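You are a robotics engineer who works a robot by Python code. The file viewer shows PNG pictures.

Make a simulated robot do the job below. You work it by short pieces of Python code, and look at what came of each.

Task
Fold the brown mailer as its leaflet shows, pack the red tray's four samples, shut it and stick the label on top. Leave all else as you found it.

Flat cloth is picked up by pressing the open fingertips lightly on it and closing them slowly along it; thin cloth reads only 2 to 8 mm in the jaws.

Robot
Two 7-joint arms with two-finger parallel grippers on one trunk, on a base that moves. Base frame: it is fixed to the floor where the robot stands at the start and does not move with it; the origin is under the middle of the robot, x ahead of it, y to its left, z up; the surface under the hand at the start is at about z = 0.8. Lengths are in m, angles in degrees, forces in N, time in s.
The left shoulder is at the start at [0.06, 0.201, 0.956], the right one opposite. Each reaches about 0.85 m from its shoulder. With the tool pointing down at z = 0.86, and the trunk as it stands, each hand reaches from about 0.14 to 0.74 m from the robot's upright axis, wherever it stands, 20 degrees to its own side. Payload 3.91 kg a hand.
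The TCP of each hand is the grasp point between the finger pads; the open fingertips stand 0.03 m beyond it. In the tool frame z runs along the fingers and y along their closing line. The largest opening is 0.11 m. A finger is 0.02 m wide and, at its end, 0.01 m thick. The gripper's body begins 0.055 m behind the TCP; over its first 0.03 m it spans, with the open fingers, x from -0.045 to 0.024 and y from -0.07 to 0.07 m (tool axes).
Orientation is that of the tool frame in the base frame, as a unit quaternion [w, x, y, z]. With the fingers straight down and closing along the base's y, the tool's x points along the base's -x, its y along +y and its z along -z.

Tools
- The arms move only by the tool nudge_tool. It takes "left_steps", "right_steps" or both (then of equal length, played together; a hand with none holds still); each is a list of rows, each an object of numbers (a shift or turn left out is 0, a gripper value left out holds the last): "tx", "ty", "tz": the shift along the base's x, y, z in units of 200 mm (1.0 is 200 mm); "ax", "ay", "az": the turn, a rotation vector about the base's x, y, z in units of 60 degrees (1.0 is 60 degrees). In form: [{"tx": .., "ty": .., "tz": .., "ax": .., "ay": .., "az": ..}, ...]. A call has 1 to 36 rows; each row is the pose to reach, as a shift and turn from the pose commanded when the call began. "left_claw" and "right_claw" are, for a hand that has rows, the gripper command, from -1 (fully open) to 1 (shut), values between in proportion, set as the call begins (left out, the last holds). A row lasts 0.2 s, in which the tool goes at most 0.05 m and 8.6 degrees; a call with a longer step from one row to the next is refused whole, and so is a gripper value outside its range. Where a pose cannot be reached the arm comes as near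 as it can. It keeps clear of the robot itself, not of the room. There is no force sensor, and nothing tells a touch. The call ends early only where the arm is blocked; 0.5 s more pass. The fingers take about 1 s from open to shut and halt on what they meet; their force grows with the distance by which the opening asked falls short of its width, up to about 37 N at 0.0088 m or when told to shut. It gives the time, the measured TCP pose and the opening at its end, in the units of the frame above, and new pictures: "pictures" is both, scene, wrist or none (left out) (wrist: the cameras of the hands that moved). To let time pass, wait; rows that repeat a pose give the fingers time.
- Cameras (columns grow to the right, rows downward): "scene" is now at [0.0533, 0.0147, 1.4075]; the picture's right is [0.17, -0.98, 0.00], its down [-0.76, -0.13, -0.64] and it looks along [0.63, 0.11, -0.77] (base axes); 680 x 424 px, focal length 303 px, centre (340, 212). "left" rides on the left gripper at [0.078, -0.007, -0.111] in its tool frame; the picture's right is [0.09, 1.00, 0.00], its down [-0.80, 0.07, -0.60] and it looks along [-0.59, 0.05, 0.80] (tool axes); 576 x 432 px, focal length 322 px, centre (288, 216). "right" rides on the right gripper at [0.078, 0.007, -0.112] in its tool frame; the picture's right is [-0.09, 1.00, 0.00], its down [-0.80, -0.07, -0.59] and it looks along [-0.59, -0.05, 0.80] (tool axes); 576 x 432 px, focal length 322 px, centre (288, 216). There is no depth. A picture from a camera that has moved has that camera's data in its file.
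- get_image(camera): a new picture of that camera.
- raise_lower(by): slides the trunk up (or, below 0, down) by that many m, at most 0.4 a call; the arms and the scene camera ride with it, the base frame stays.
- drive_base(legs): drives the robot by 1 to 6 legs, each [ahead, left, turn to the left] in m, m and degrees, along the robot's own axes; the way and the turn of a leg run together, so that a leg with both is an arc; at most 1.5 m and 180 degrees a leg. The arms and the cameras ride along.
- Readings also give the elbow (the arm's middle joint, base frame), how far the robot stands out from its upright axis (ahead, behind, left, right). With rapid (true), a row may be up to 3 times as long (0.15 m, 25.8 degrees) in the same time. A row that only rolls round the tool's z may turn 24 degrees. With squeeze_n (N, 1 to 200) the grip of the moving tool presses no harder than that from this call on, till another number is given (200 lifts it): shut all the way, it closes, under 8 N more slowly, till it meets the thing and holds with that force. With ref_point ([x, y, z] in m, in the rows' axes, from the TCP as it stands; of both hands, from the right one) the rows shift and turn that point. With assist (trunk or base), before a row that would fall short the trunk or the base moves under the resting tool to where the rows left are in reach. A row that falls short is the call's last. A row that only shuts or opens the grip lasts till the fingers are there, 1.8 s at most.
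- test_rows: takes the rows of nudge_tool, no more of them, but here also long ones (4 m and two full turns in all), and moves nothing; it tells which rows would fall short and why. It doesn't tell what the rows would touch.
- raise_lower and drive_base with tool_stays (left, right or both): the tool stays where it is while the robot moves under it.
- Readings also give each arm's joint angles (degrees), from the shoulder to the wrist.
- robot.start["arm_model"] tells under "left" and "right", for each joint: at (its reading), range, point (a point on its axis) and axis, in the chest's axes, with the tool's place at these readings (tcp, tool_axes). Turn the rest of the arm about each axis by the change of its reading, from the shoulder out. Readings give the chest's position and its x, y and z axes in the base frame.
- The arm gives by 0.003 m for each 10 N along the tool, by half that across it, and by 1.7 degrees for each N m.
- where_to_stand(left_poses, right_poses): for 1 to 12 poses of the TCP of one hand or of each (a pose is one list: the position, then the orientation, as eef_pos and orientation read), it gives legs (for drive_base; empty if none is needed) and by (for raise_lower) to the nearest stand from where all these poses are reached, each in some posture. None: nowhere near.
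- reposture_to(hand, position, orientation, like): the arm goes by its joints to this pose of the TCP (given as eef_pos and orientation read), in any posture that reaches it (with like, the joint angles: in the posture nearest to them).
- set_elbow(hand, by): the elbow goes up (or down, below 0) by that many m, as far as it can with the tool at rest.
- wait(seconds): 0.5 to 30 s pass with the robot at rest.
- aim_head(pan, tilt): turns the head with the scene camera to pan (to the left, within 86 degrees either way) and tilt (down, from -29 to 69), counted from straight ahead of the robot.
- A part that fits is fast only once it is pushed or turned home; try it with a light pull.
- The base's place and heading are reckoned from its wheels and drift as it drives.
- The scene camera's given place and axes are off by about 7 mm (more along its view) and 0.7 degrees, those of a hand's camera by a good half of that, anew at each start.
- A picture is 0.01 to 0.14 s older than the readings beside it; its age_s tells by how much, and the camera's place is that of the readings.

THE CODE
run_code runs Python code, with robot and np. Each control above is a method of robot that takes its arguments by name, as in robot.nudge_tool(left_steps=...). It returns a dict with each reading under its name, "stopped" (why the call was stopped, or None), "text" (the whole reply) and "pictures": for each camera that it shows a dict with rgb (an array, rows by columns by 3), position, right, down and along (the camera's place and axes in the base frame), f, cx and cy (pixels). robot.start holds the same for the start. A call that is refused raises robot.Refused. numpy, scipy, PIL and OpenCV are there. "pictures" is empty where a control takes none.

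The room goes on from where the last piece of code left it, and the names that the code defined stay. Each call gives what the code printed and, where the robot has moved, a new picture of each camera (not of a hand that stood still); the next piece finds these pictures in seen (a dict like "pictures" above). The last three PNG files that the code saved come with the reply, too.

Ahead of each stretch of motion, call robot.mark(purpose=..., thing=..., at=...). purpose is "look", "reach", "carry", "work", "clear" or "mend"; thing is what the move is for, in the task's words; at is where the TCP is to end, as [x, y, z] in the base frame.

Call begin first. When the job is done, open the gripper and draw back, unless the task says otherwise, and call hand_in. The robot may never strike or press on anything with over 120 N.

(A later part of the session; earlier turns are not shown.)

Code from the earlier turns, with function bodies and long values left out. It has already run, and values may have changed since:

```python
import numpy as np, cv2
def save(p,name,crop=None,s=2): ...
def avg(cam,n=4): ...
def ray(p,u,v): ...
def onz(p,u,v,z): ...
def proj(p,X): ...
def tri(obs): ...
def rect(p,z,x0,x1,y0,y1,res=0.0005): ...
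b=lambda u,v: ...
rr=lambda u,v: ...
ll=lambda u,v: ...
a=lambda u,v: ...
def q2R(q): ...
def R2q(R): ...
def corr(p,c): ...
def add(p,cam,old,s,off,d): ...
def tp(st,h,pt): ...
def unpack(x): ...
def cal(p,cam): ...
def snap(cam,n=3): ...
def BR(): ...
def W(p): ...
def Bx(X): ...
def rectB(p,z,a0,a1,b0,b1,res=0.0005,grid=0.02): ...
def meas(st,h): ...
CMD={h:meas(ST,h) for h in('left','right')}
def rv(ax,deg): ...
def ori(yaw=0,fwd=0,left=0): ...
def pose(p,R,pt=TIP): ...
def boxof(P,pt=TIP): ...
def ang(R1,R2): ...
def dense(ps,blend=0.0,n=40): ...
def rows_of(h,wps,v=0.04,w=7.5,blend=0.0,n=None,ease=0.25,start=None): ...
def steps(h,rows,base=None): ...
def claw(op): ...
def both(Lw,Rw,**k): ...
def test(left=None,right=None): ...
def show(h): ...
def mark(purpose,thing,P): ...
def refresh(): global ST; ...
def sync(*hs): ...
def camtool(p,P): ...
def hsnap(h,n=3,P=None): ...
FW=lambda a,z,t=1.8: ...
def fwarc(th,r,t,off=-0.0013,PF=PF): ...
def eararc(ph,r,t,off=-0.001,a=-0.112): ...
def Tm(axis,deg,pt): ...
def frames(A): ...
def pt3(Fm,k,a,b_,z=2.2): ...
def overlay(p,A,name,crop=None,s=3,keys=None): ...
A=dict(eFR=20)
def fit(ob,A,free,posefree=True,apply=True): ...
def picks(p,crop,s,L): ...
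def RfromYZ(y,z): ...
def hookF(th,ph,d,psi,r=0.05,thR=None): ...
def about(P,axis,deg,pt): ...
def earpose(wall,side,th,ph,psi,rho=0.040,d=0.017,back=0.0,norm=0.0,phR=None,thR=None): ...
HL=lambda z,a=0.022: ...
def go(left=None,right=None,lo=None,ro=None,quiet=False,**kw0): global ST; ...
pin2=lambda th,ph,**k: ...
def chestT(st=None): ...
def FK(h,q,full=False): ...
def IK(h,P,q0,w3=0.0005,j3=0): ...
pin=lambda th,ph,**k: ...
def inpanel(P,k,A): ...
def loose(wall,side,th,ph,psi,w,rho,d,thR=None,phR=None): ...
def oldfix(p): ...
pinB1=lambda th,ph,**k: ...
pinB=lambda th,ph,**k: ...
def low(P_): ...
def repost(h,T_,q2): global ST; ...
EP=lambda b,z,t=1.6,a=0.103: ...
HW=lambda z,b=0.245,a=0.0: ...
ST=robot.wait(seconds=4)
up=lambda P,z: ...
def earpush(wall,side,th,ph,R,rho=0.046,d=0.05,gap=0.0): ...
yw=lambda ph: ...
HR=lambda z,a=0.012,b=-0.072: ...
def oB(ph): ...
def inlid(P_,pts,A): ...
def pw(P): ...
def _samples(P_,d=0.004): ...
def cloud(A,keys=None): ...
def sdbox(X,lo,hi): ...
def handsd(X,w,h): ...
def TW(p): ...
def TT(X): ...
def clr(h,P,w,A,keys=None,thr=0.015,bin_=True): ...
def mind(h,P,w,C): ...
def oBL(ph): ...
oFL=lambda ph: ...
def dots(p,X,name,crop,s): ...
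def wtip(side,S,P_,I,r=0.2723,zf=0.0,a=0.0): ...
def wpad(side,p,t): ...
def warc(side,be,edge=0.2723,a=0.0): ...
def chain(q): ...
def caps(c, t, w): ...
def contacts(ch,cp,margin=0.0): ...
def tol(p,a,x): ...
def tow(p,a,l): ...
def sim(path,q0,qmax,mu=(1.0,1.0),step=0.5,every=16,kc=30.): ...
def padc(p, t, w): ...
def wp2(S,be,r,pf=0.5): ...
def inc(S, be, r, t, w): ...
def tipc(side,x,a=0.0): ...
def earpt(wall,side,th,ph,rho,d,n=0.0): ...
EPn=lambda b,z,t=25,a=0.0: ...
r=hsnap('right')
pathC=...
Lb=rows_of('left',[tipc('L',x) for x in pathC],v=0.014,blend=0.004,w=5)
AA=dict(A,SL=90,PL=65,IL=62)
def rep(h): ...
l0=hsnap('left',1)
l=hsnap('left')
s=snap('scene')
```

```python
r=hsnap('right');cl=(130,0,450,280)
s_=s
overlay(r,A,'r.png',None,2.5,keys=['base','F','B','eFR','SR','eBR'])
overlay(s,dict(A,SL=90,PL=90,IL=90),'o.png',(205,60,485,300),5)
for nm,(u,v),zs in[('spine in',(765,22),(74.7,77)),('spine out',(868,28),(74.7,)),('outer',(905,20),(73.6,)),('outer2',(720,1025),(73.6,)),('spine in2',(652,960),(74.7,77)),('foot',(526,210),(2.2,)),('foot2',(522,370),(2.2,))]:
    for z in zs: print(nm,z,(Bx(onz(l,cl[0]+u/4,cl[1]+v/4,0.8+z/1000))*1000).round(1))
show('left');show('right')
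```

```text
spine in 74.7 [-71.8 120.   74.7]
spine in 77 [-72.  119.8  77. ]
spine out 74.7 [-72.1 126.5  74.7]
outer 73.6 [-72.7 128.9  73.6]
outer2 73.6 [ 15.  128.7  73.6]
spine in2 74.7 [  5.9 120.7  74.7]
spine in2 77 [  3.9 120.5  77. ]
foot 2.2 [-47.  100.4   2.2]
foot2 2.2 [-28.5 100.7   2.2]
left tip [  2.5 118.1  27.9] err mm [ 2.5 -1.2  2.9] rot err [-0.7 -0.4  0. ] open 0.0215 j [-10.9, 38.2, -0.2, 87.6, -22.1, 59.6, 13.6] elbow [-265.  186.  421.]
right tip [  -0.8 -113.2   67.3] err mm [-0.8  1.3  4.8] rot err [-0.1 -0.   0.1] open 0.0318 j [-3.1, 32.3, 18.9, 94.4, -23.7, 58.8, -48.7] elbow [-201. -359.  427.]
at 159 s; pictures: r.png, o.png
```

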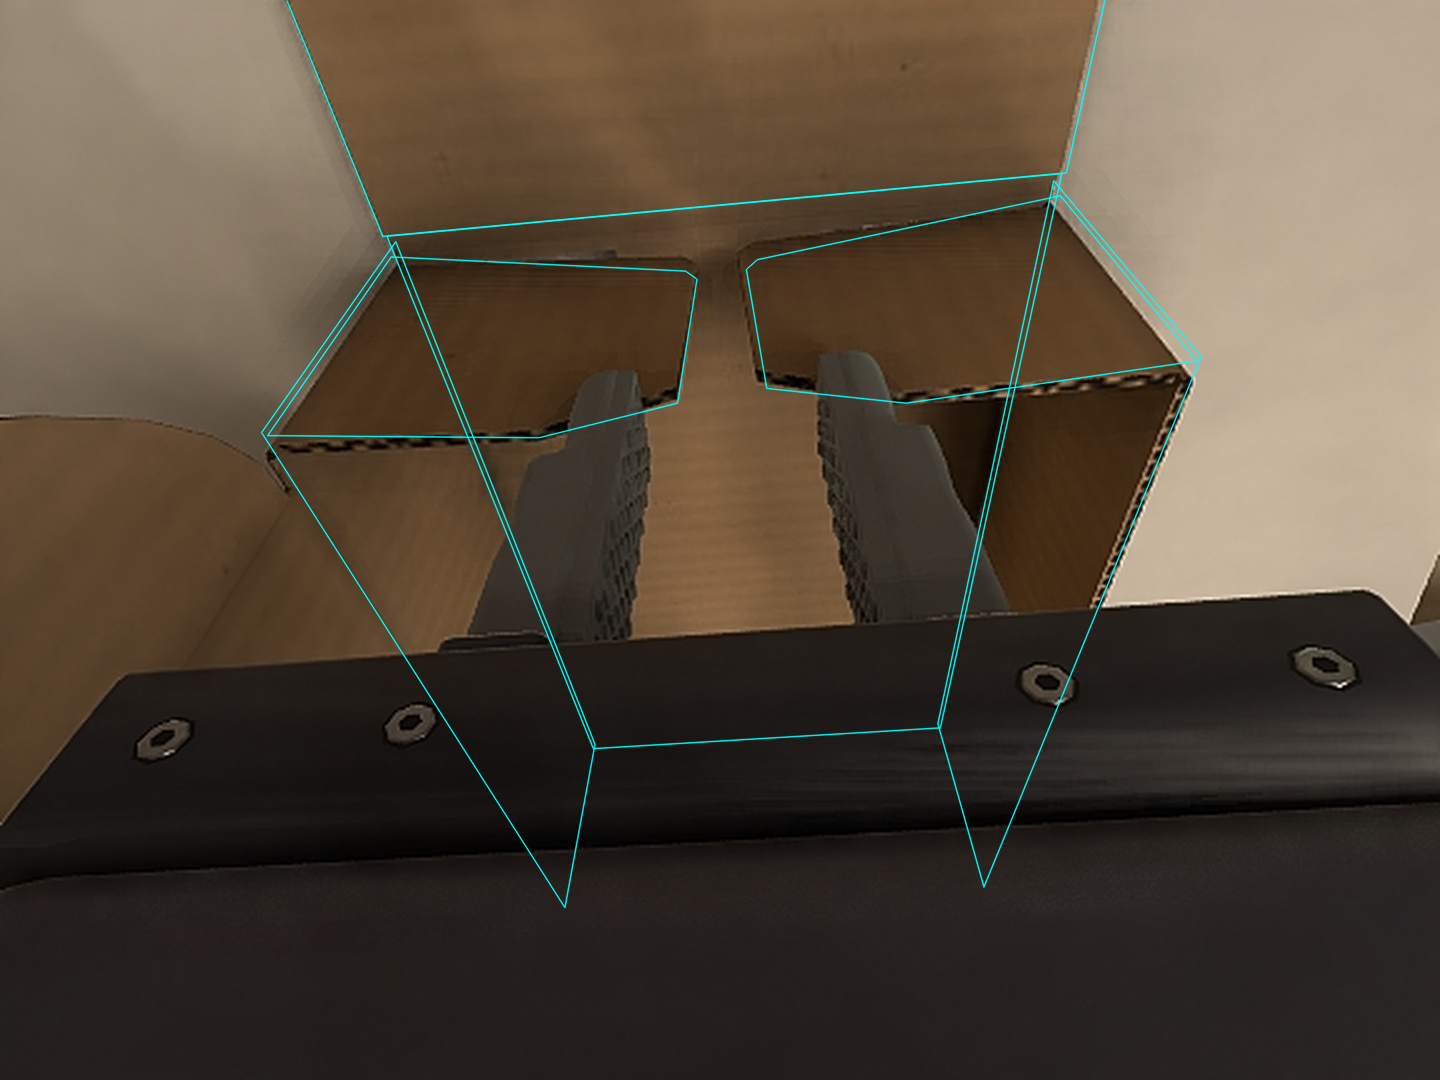

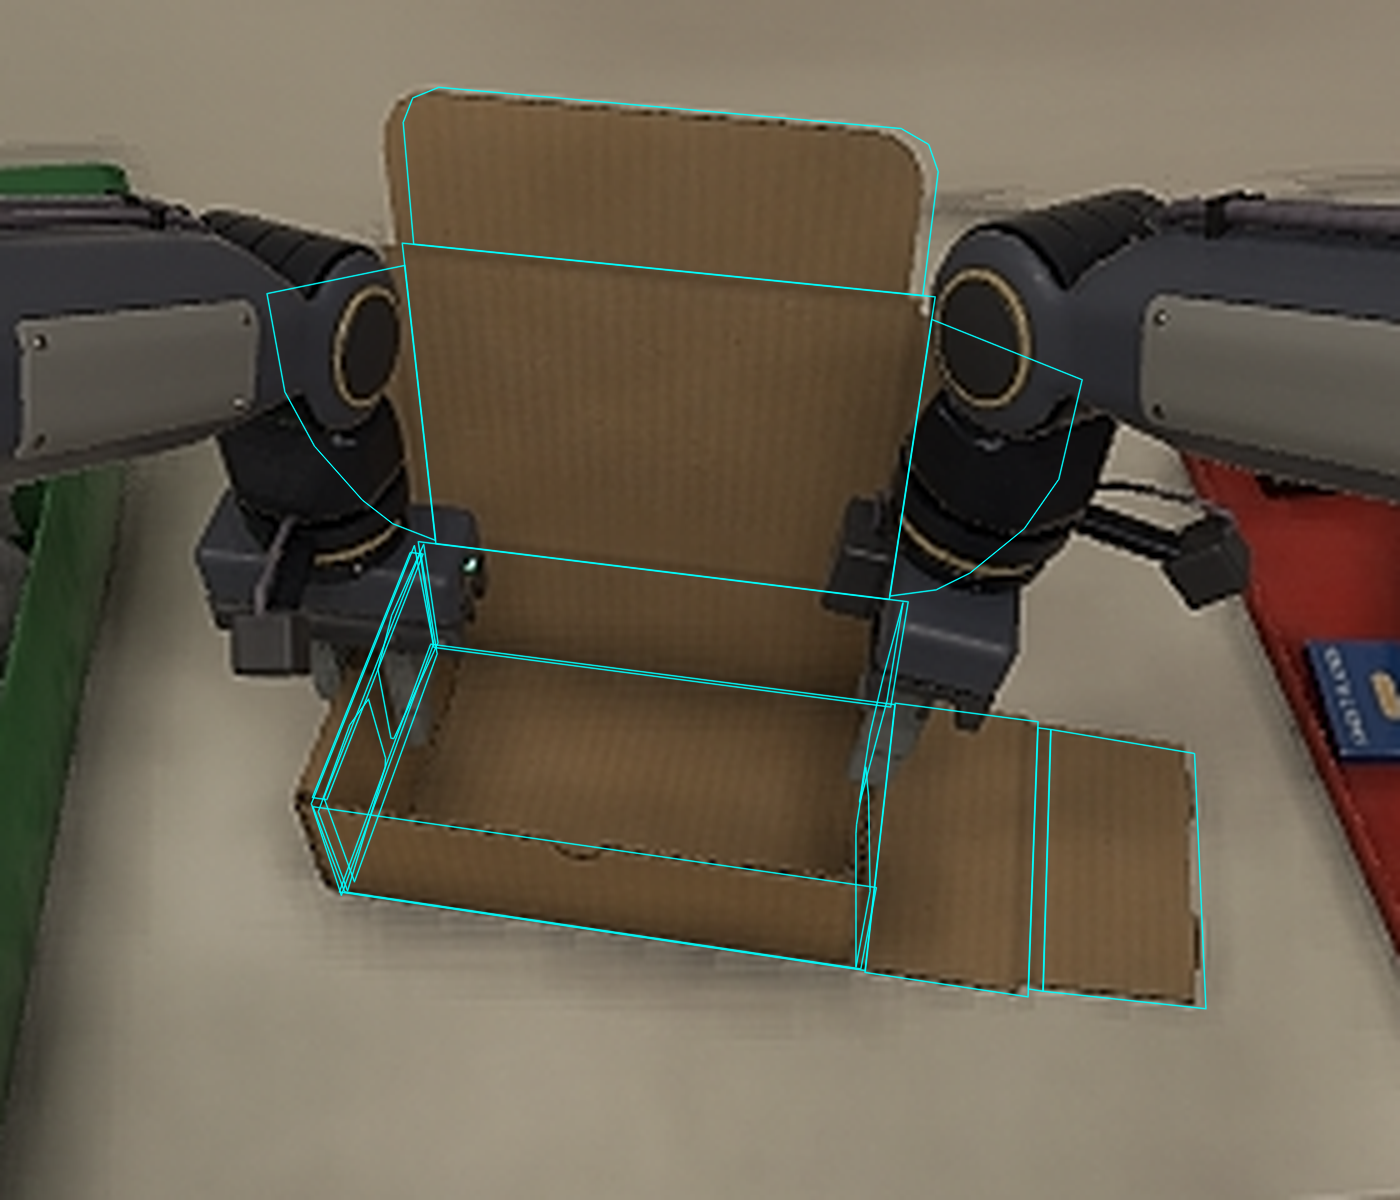

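```python
Pt=lambda b,z,t:pose([0.002,b/1000,z/1000],ori(0,0,-t))
go([Pt(119.3,27,2),Pt(119.3,27.3,4),Pt(119.3,27.5,5)],lo=0,squeeze_n=200,quiet=True);rep('left');rep('right');show('left')
l=hsnap('left');save(l,'l.png',(130,0,450,280),4)
for nm,(u,v),zs in []: pass
s=snap('scene');overlay(s,dict(A,SL=90,PL=90,IL=90),'o.png',(245,130,365,260),9)
```

```text
160.6 left 0.0119 [-0.7  2.   3.1]
160.6 right 0.032 [-0.6  1.9  4.9]
left tip [  1.3 121.3  30.6] err mm [-0.7  2.   3.1] rot err [ 0.6 -0.3 -0.1] open 0.0119 j [-7.7, 37.8, 1.5, 86.9, -19.1, 59.6, 9.9] elbow [-270.  198.  418.]
at 161 s; pictures: scene, left, l.png, o.png
```

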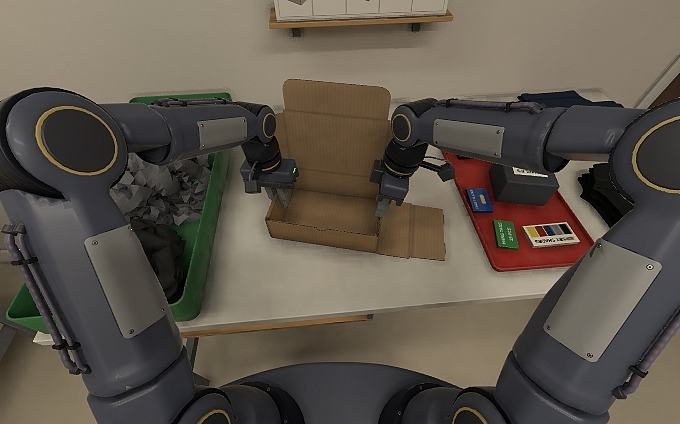

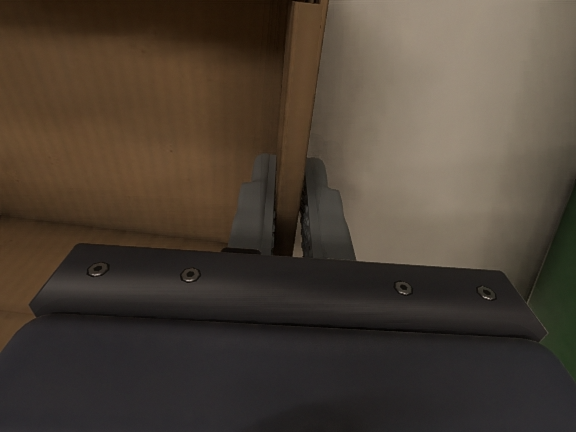

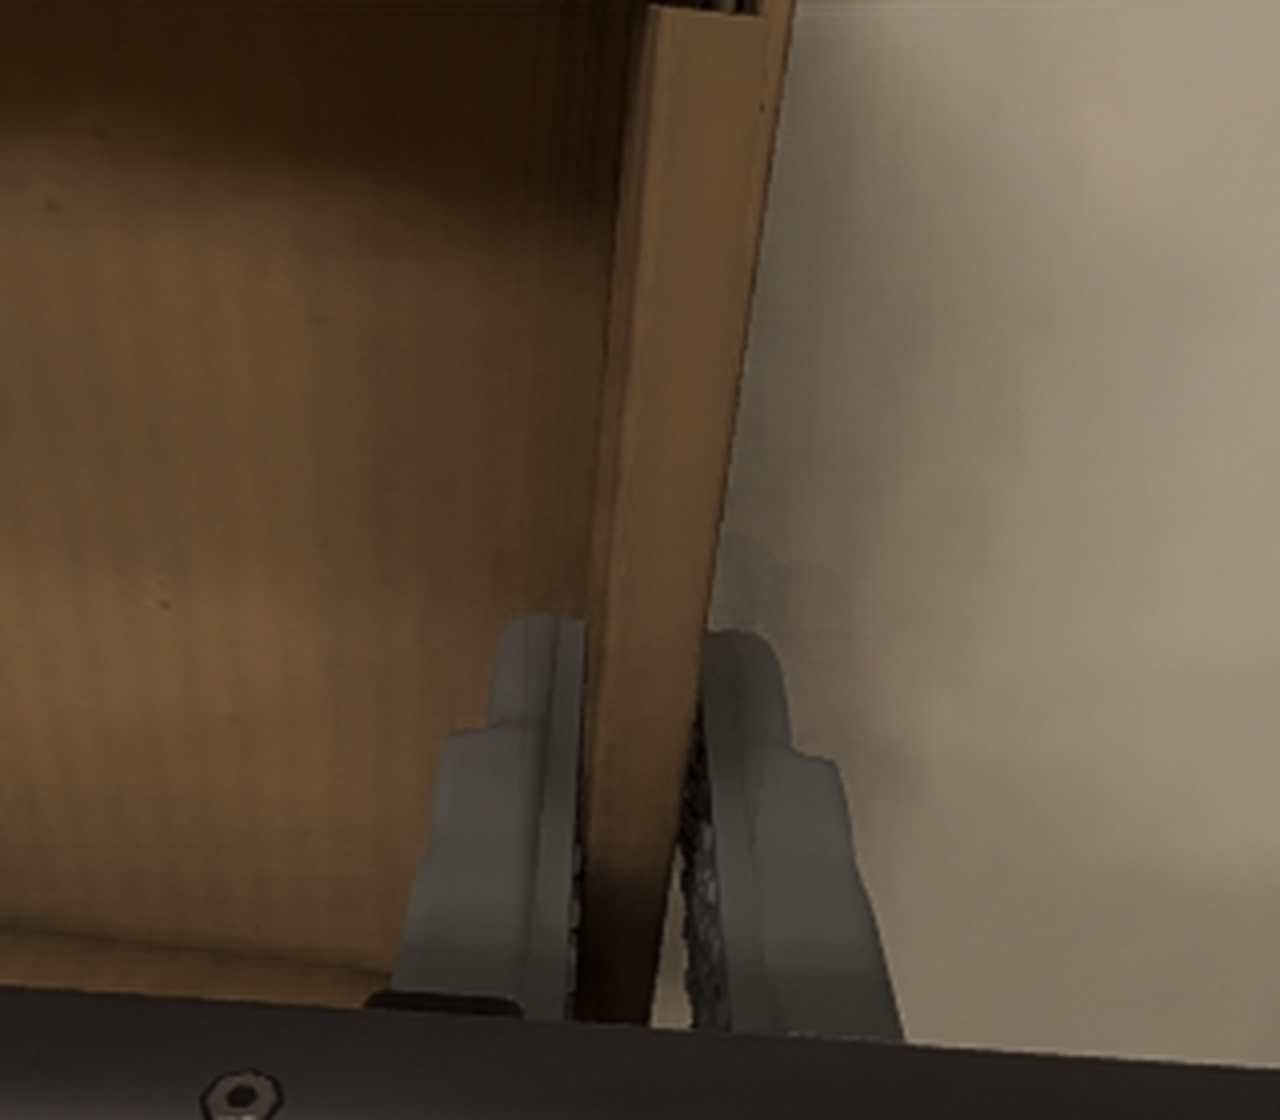

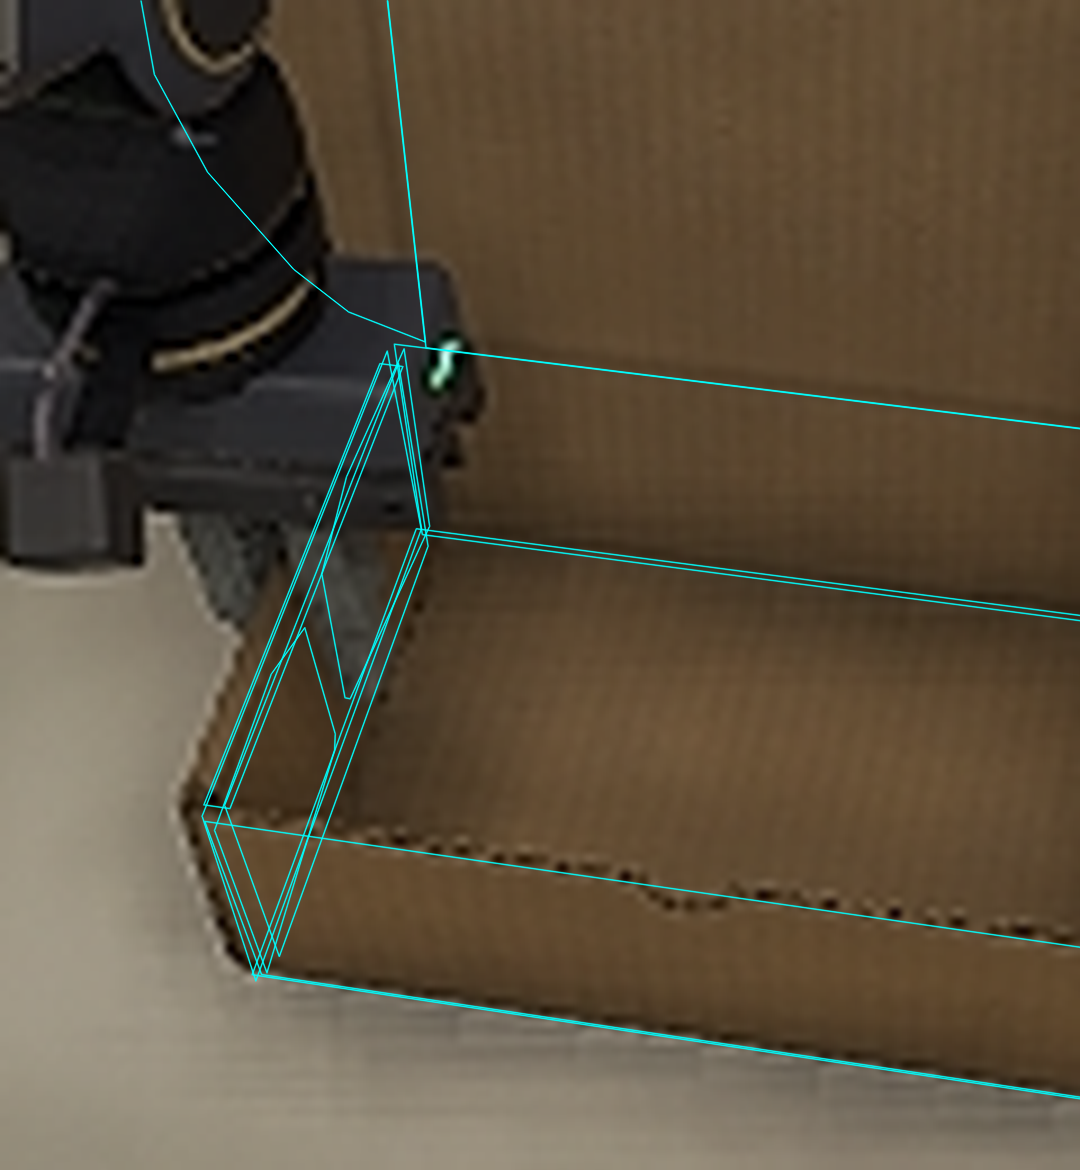

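```python
go([Pt(121,28,3),Pt(122.3,28,1),Pt(123,27.5,-0.5),Pt(123,26,-0.5)],quiet=True);rep('left');rep('right');show('left')
l=hsnap('left');save(l,'l.png',(130,0,450,280),4)
s=snap('scene');save(s,'o.png',(245,130,365,260),9)
```

```text
161.4 left 0.0092 [ 0.4 -0.1  4. ]
161.4 right 0.032 [-0.6  1.5  4.9]
left tip [  2.4 122.9  30. ] err mm [ 0.4 -0.1  4. ] rot err [-0.7 -0.5 -0.2] open 0.0092 j [-10.9, 38.2, -0.5, 87.1, -22.4, 59.9, 13.3] elbow [-266.  189.  421.]
at 161 s; pictures: scene, left, l.png, o.png
```

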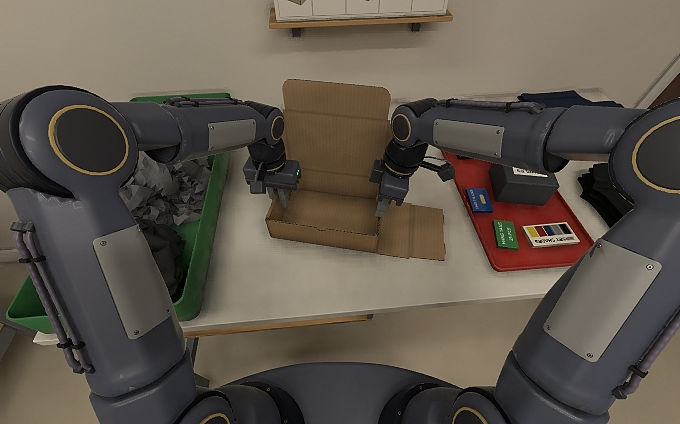

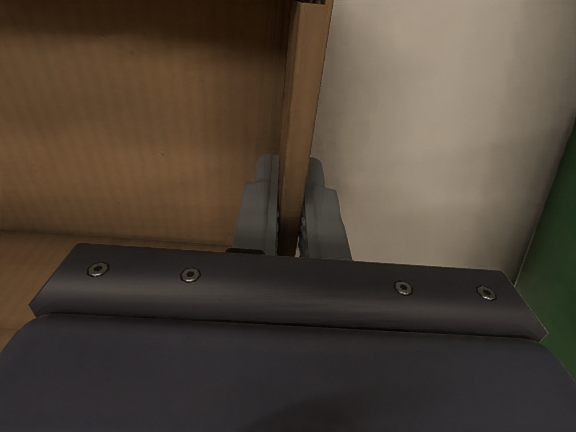

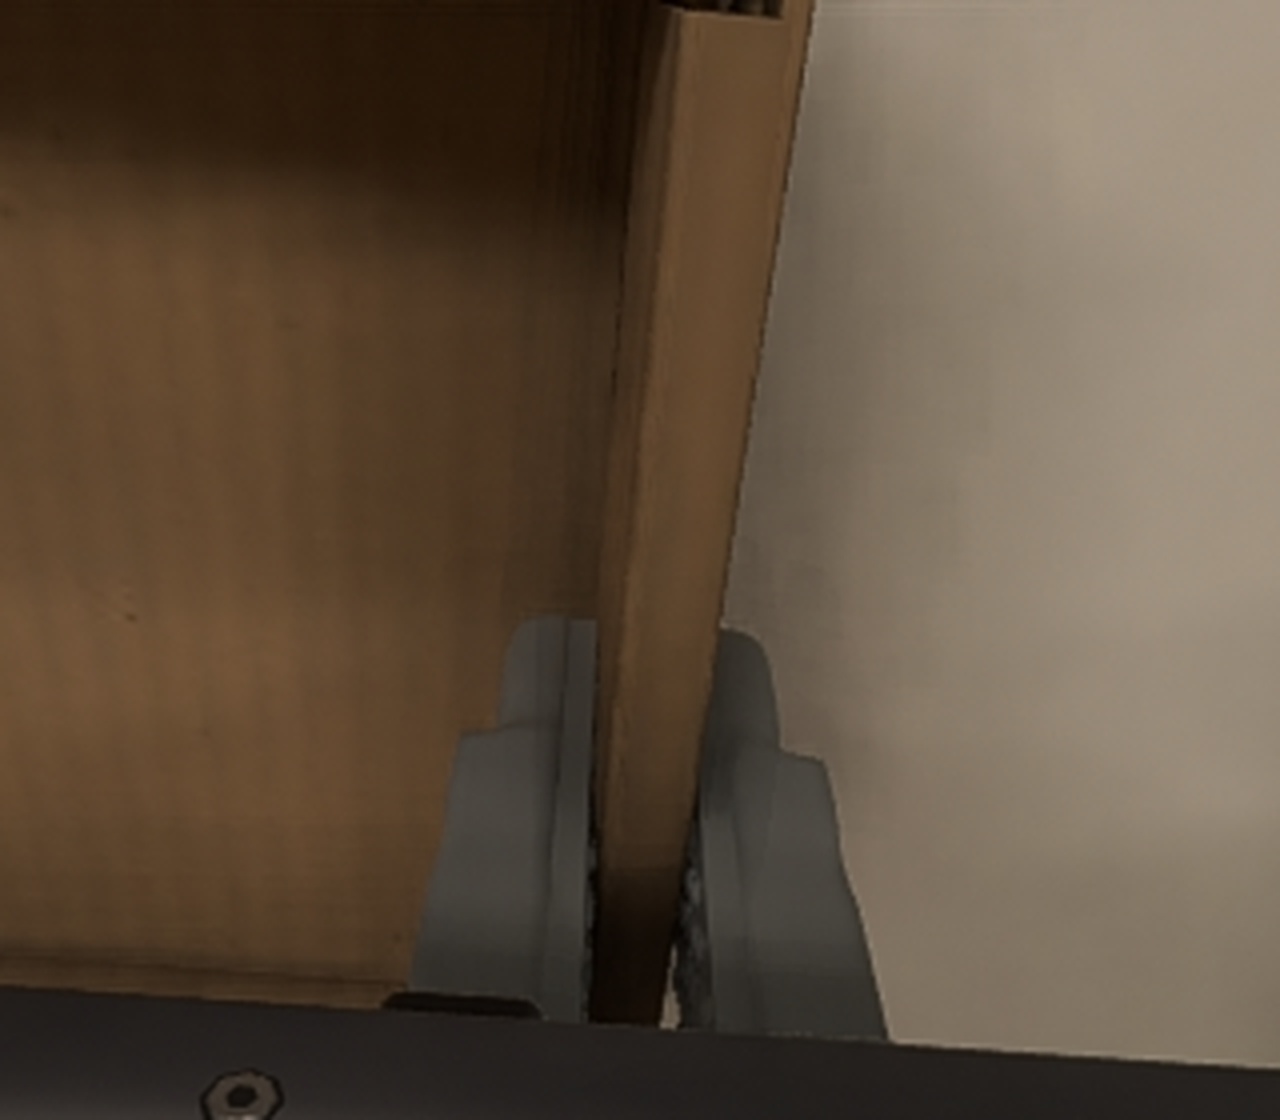

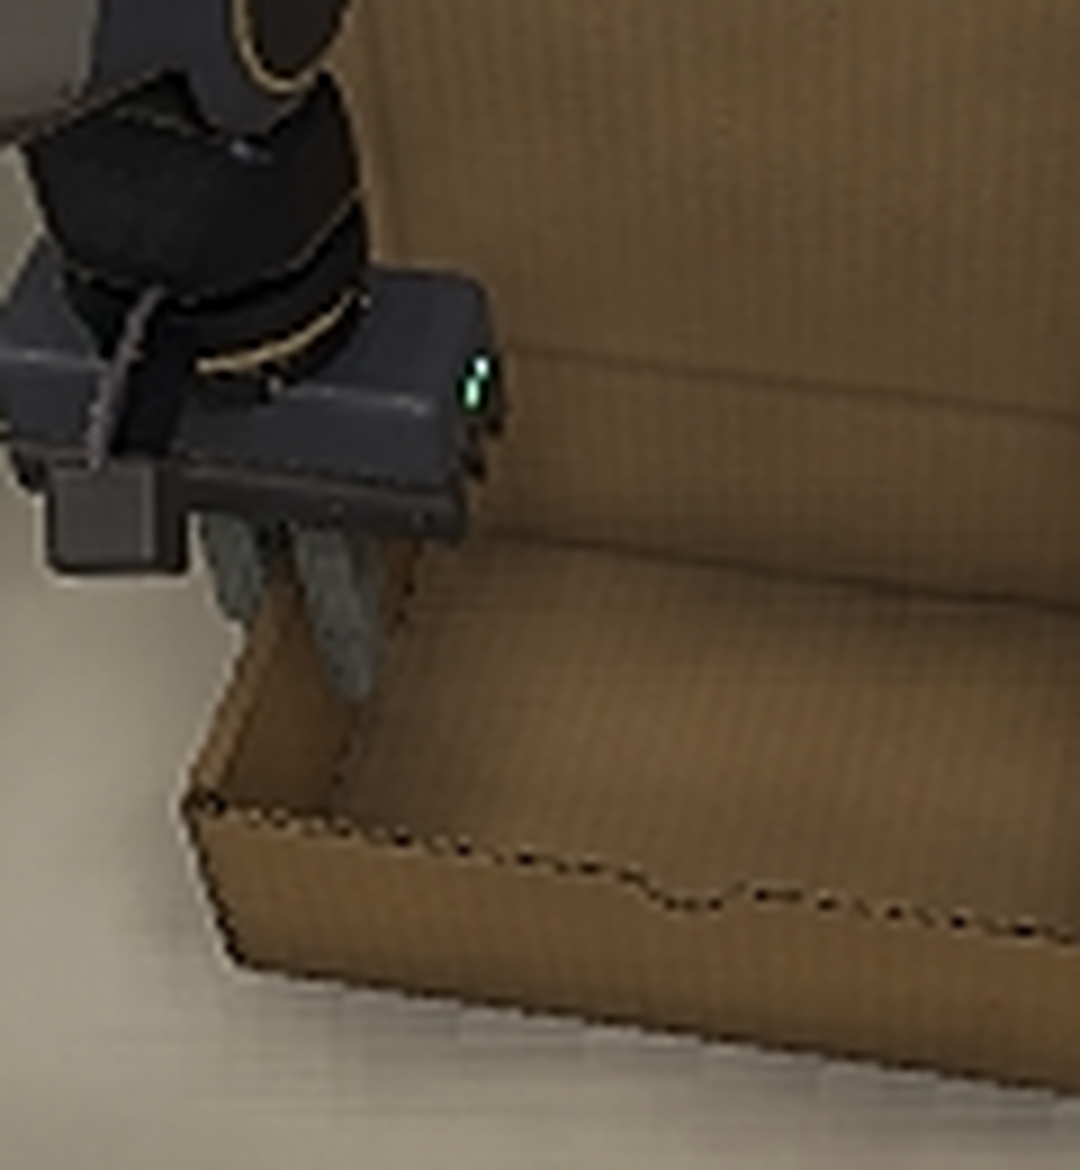

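```python
for nm,(u,v),zs in[('spine in',(680,12),(75.5,)),('spine out',(778,18),(74.7,)),('outer',(812,10),(73.6,)),('outer2',(662,1015),(73.6,)),('foot',(626,230),(2.2,)),('foot2',(613,400),(2.2,))]:
    for z in zs: print(nm,z,(Bx(onz(l,cl[0]+u/4,cl[1]+v/4,0.8+z/1000))*1000).round(1))
im=l['rgb'].astype(float);im=np.clip((im/im[20:150,240:310].max())**0.6*255,0,255).astype(np.uint8)
save(im,'l.png',(250,0,340,160),8)
print(ST['text'])
```

```text
spine in 75.5 [-72.  119.3  75.5]
spine out 74.7 [-72.2 125.6  74.7]
outer 73.6 [-72.8 127.8  73.6]
outer2 73.6 [ 16.  127.1  73.6]
foot 2.2 [-45.6 117.7   2.2]
foot2 2.2 [-25.3 117.7   2.2]
time: 161.4
left_eef_pos: [0.6779, 0.1922, 0.86]
left_orientation: [0.004, 0.335, 0.942, -0.003]
left_opening: 0.0092
left_joint angles: [-10.9, 38.2, -0.5, 87.1, -22.4, 59.9, 13.3]
left_elbow: [0.5113, 0.4119, 1.2208]
right_eef_pos: [0.5243, 0.0063, 0.8969]
right_orientation: [0.079, -0.43, 0.898, 0.037]
right_opening: 0.032
right_joint angles: [-3.1, 32.3, 18.9, 94.4, -23.8, 58.8, -48.6]
right_elbow: [0.217, -0.0548, 1.2271]
left joints allow a turn about the tool's z of: [210.0, -220.0]
trunk travel left (down, up): [-0.4, 0.19]
robot x, y, heading: [0.1538, 0.3151, -29.9]
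stands out: [0.569, 0.287, 0.322, 0.363]
chest position: [0.153, 0.3183, 0.9562]
chest axes: [[0.869, -0.4948, -0.0015], [0.4948, 0.869, -0.0001], [0.0013, -0.0006, 1.0]]
head pan, tilt: [0.0, 52.1]
at 161 s; pictures: l.png
```

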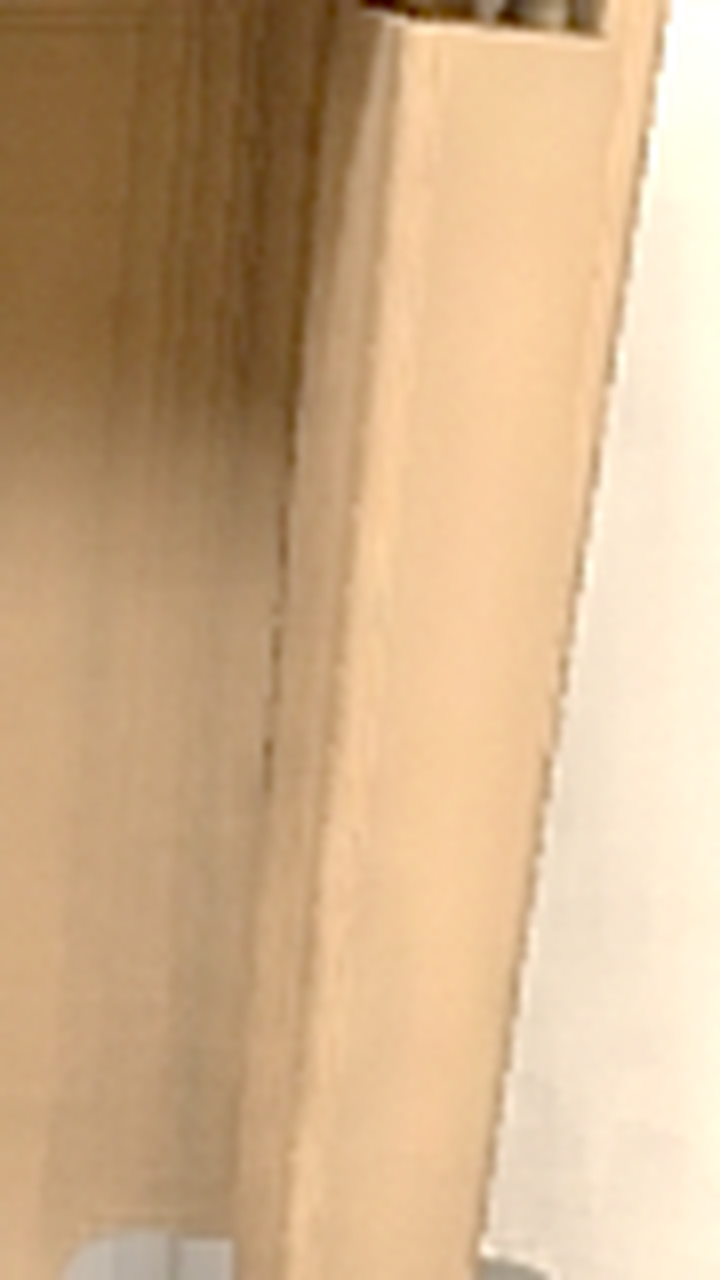

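```python
go([Pt(124.3,25.5,-2),Pt(125.4,24.5,-3.2),Pt(125.4,22.5,-3.2)],quiet=True);rep('left');rep('right');show('left')
l=hsnap('left')
im=l['rgb'].astype(float);im=np.clip((im/im[20:150,240:310].max())**0.6*255,0,255).astype(np.uint8)
save(im,'l.png',(250,0,360,160),8);save(l,'l0.png',cl,4)
s=snap('scene');save(s,'o.png',(245,130,365,260),9)
```

```text
162.2 left 0.0092 [ 0.6 -1.7  7.3]
162.2 right 0.032 [-0.7  1.3  4.9]
left tip [  2.6 123.7  29.8] err mm [ 0.6 -1.7  7.3] rot err [-1.8 -0.5 -0.4] open 0.0092 j [-12.1, 38.5, -1.2, 87.1, -23.7, 60.1, 14.4] elbow [-259.  180.  422.]
at 162 s; pictures: scene, l.png, l0.png, o.png
```

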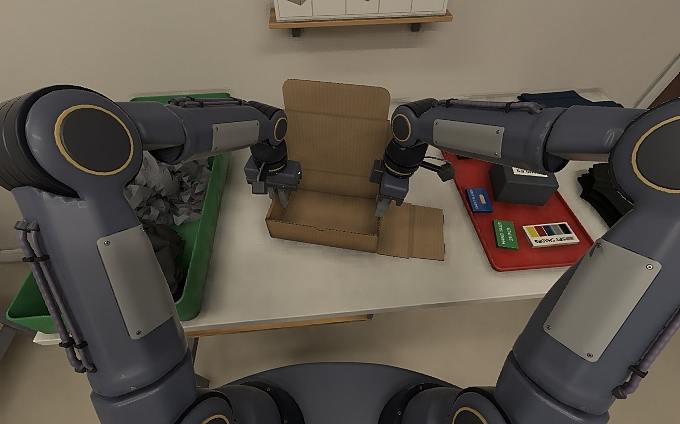

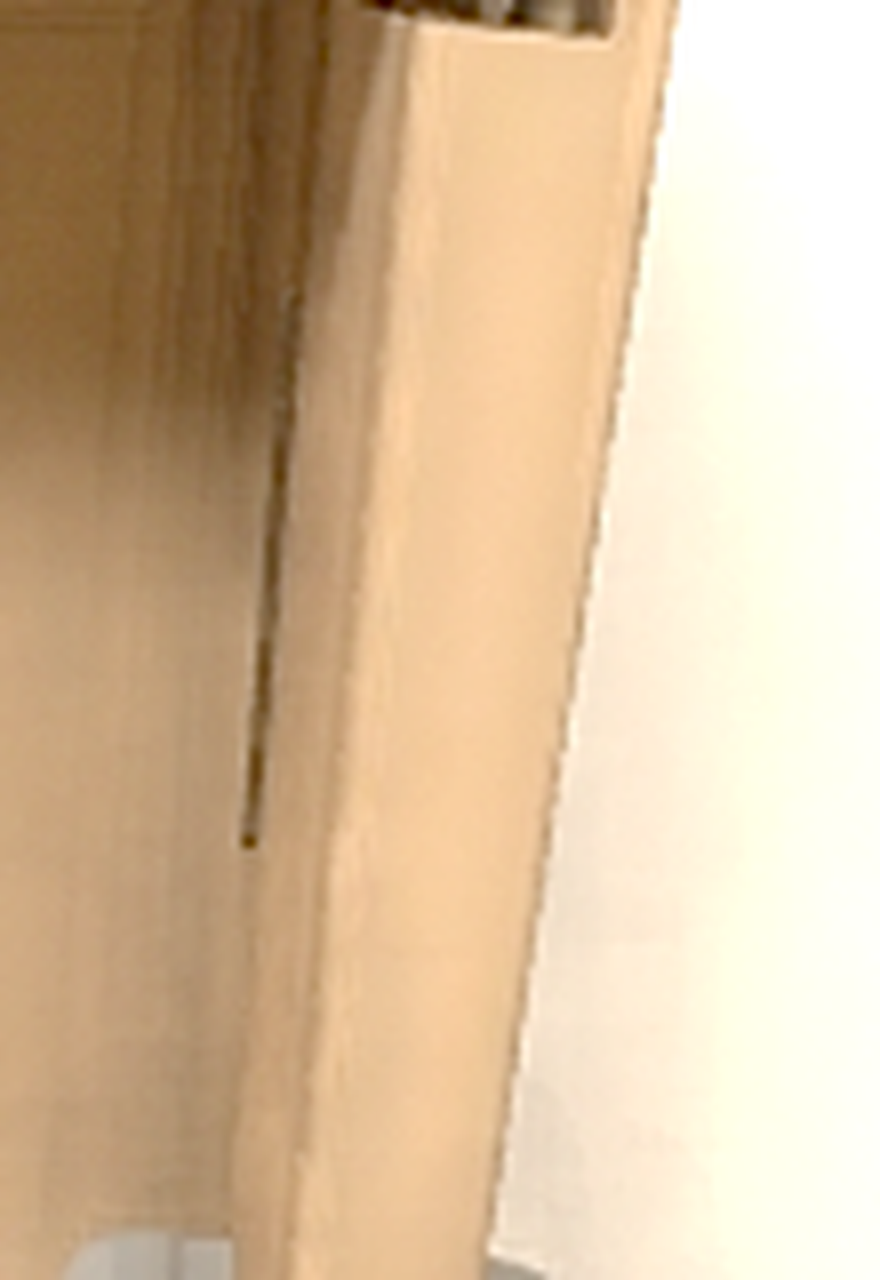

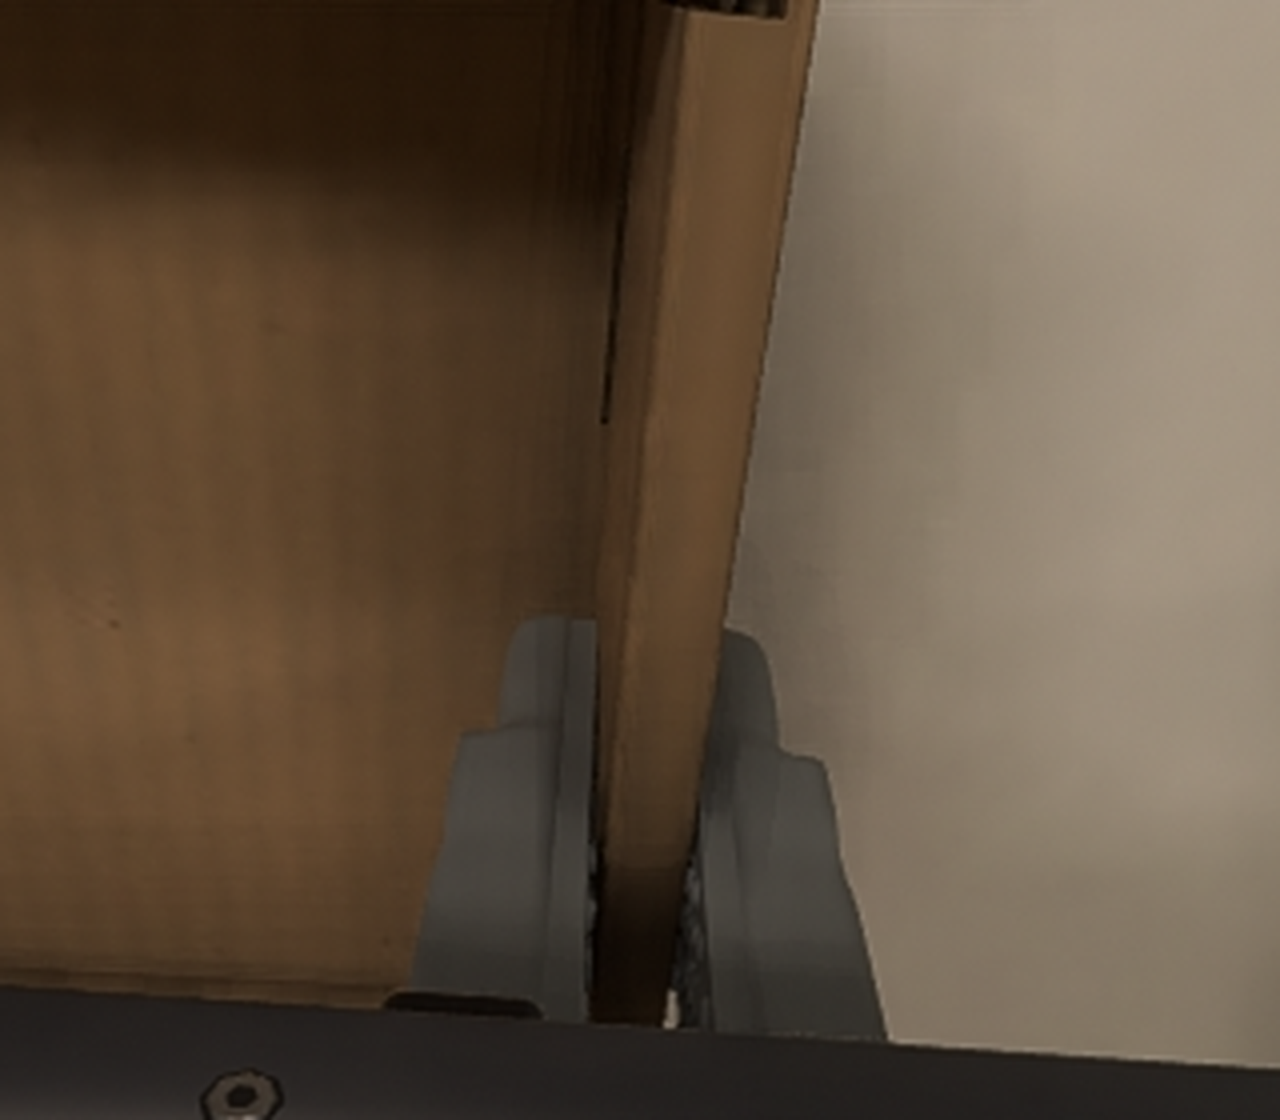

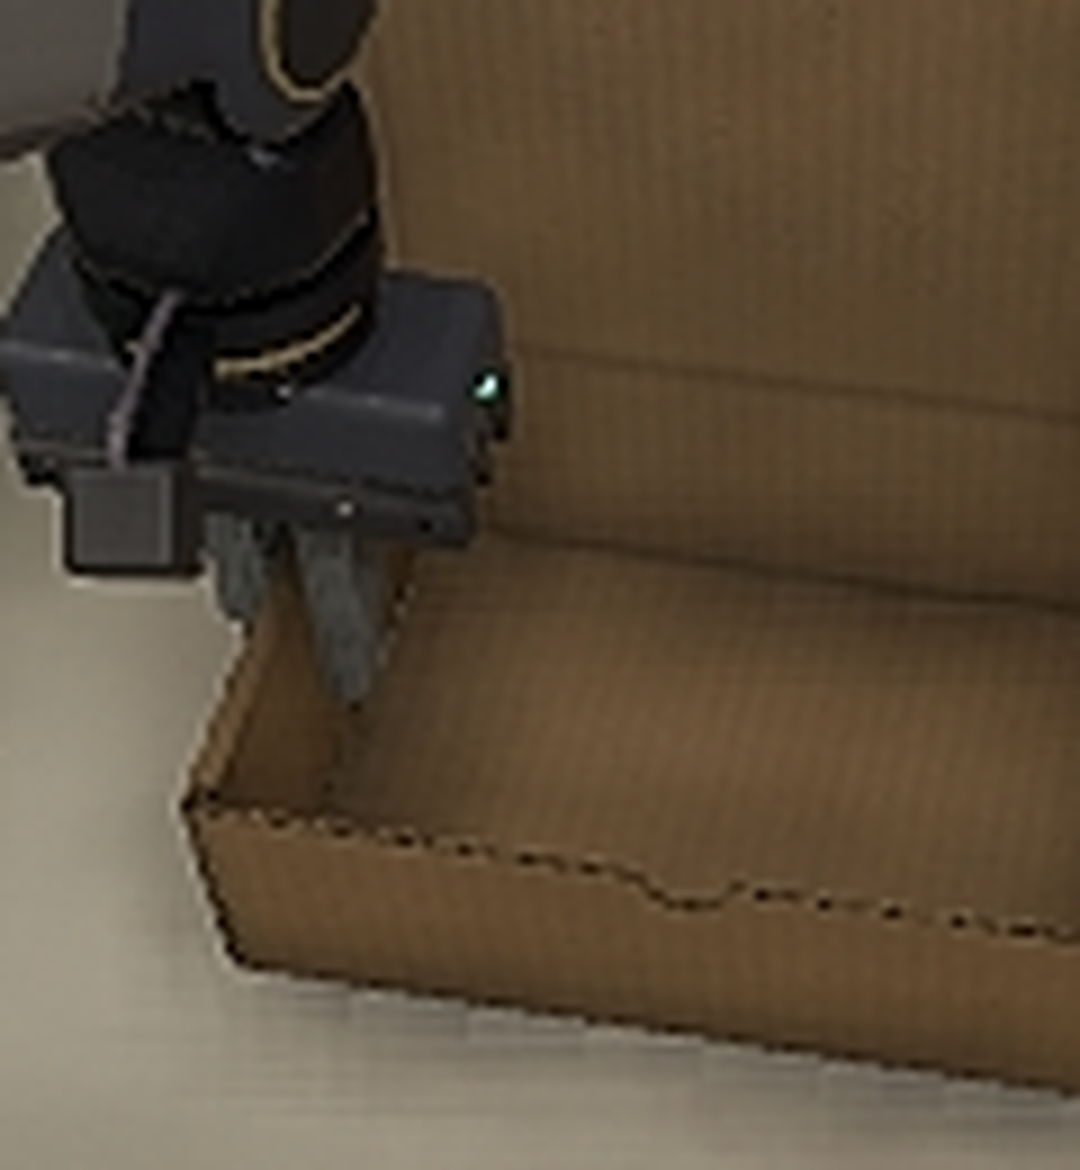

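```python
go([Pt(124.6,21,-2.2),Pt(124.6,18,-2.2),Pt(124.6,16,-2.2)],lo=0,squeeze_n=8,quiet=True);rep('left');rep('right');show('left')
l=hsnap('left')
im=l['rgb'].astype(float);im=np.clip((im/im[20:150,240:310].max())**0.6*255,0,255).astype(np.uint8)
save(im,'l.png',(250,0,360,160),8);save(l,'l0.png',cl,4)
s=snap('scene');save(s,'o.png',(245,130,365,260),9)
```

```text
163.3 left 0.0104 [ 1.6 -2.4  6.5]
163.3 right 0.0319 [-0.6  1.2  4.8]
left tip [  3.6 122.2  22.5] err mm [ 1.6 -2.4  6.5] rot err [-0.7 -0.3 -0.1] open 0.0104 j [-11.9, 39.2, -1.4, 87.5, -23.9, 59.1, 14.7] elbow [-259.  182.  418.]
at 163 s; pictures: scene, left, l.png, l0.png, o.png
```

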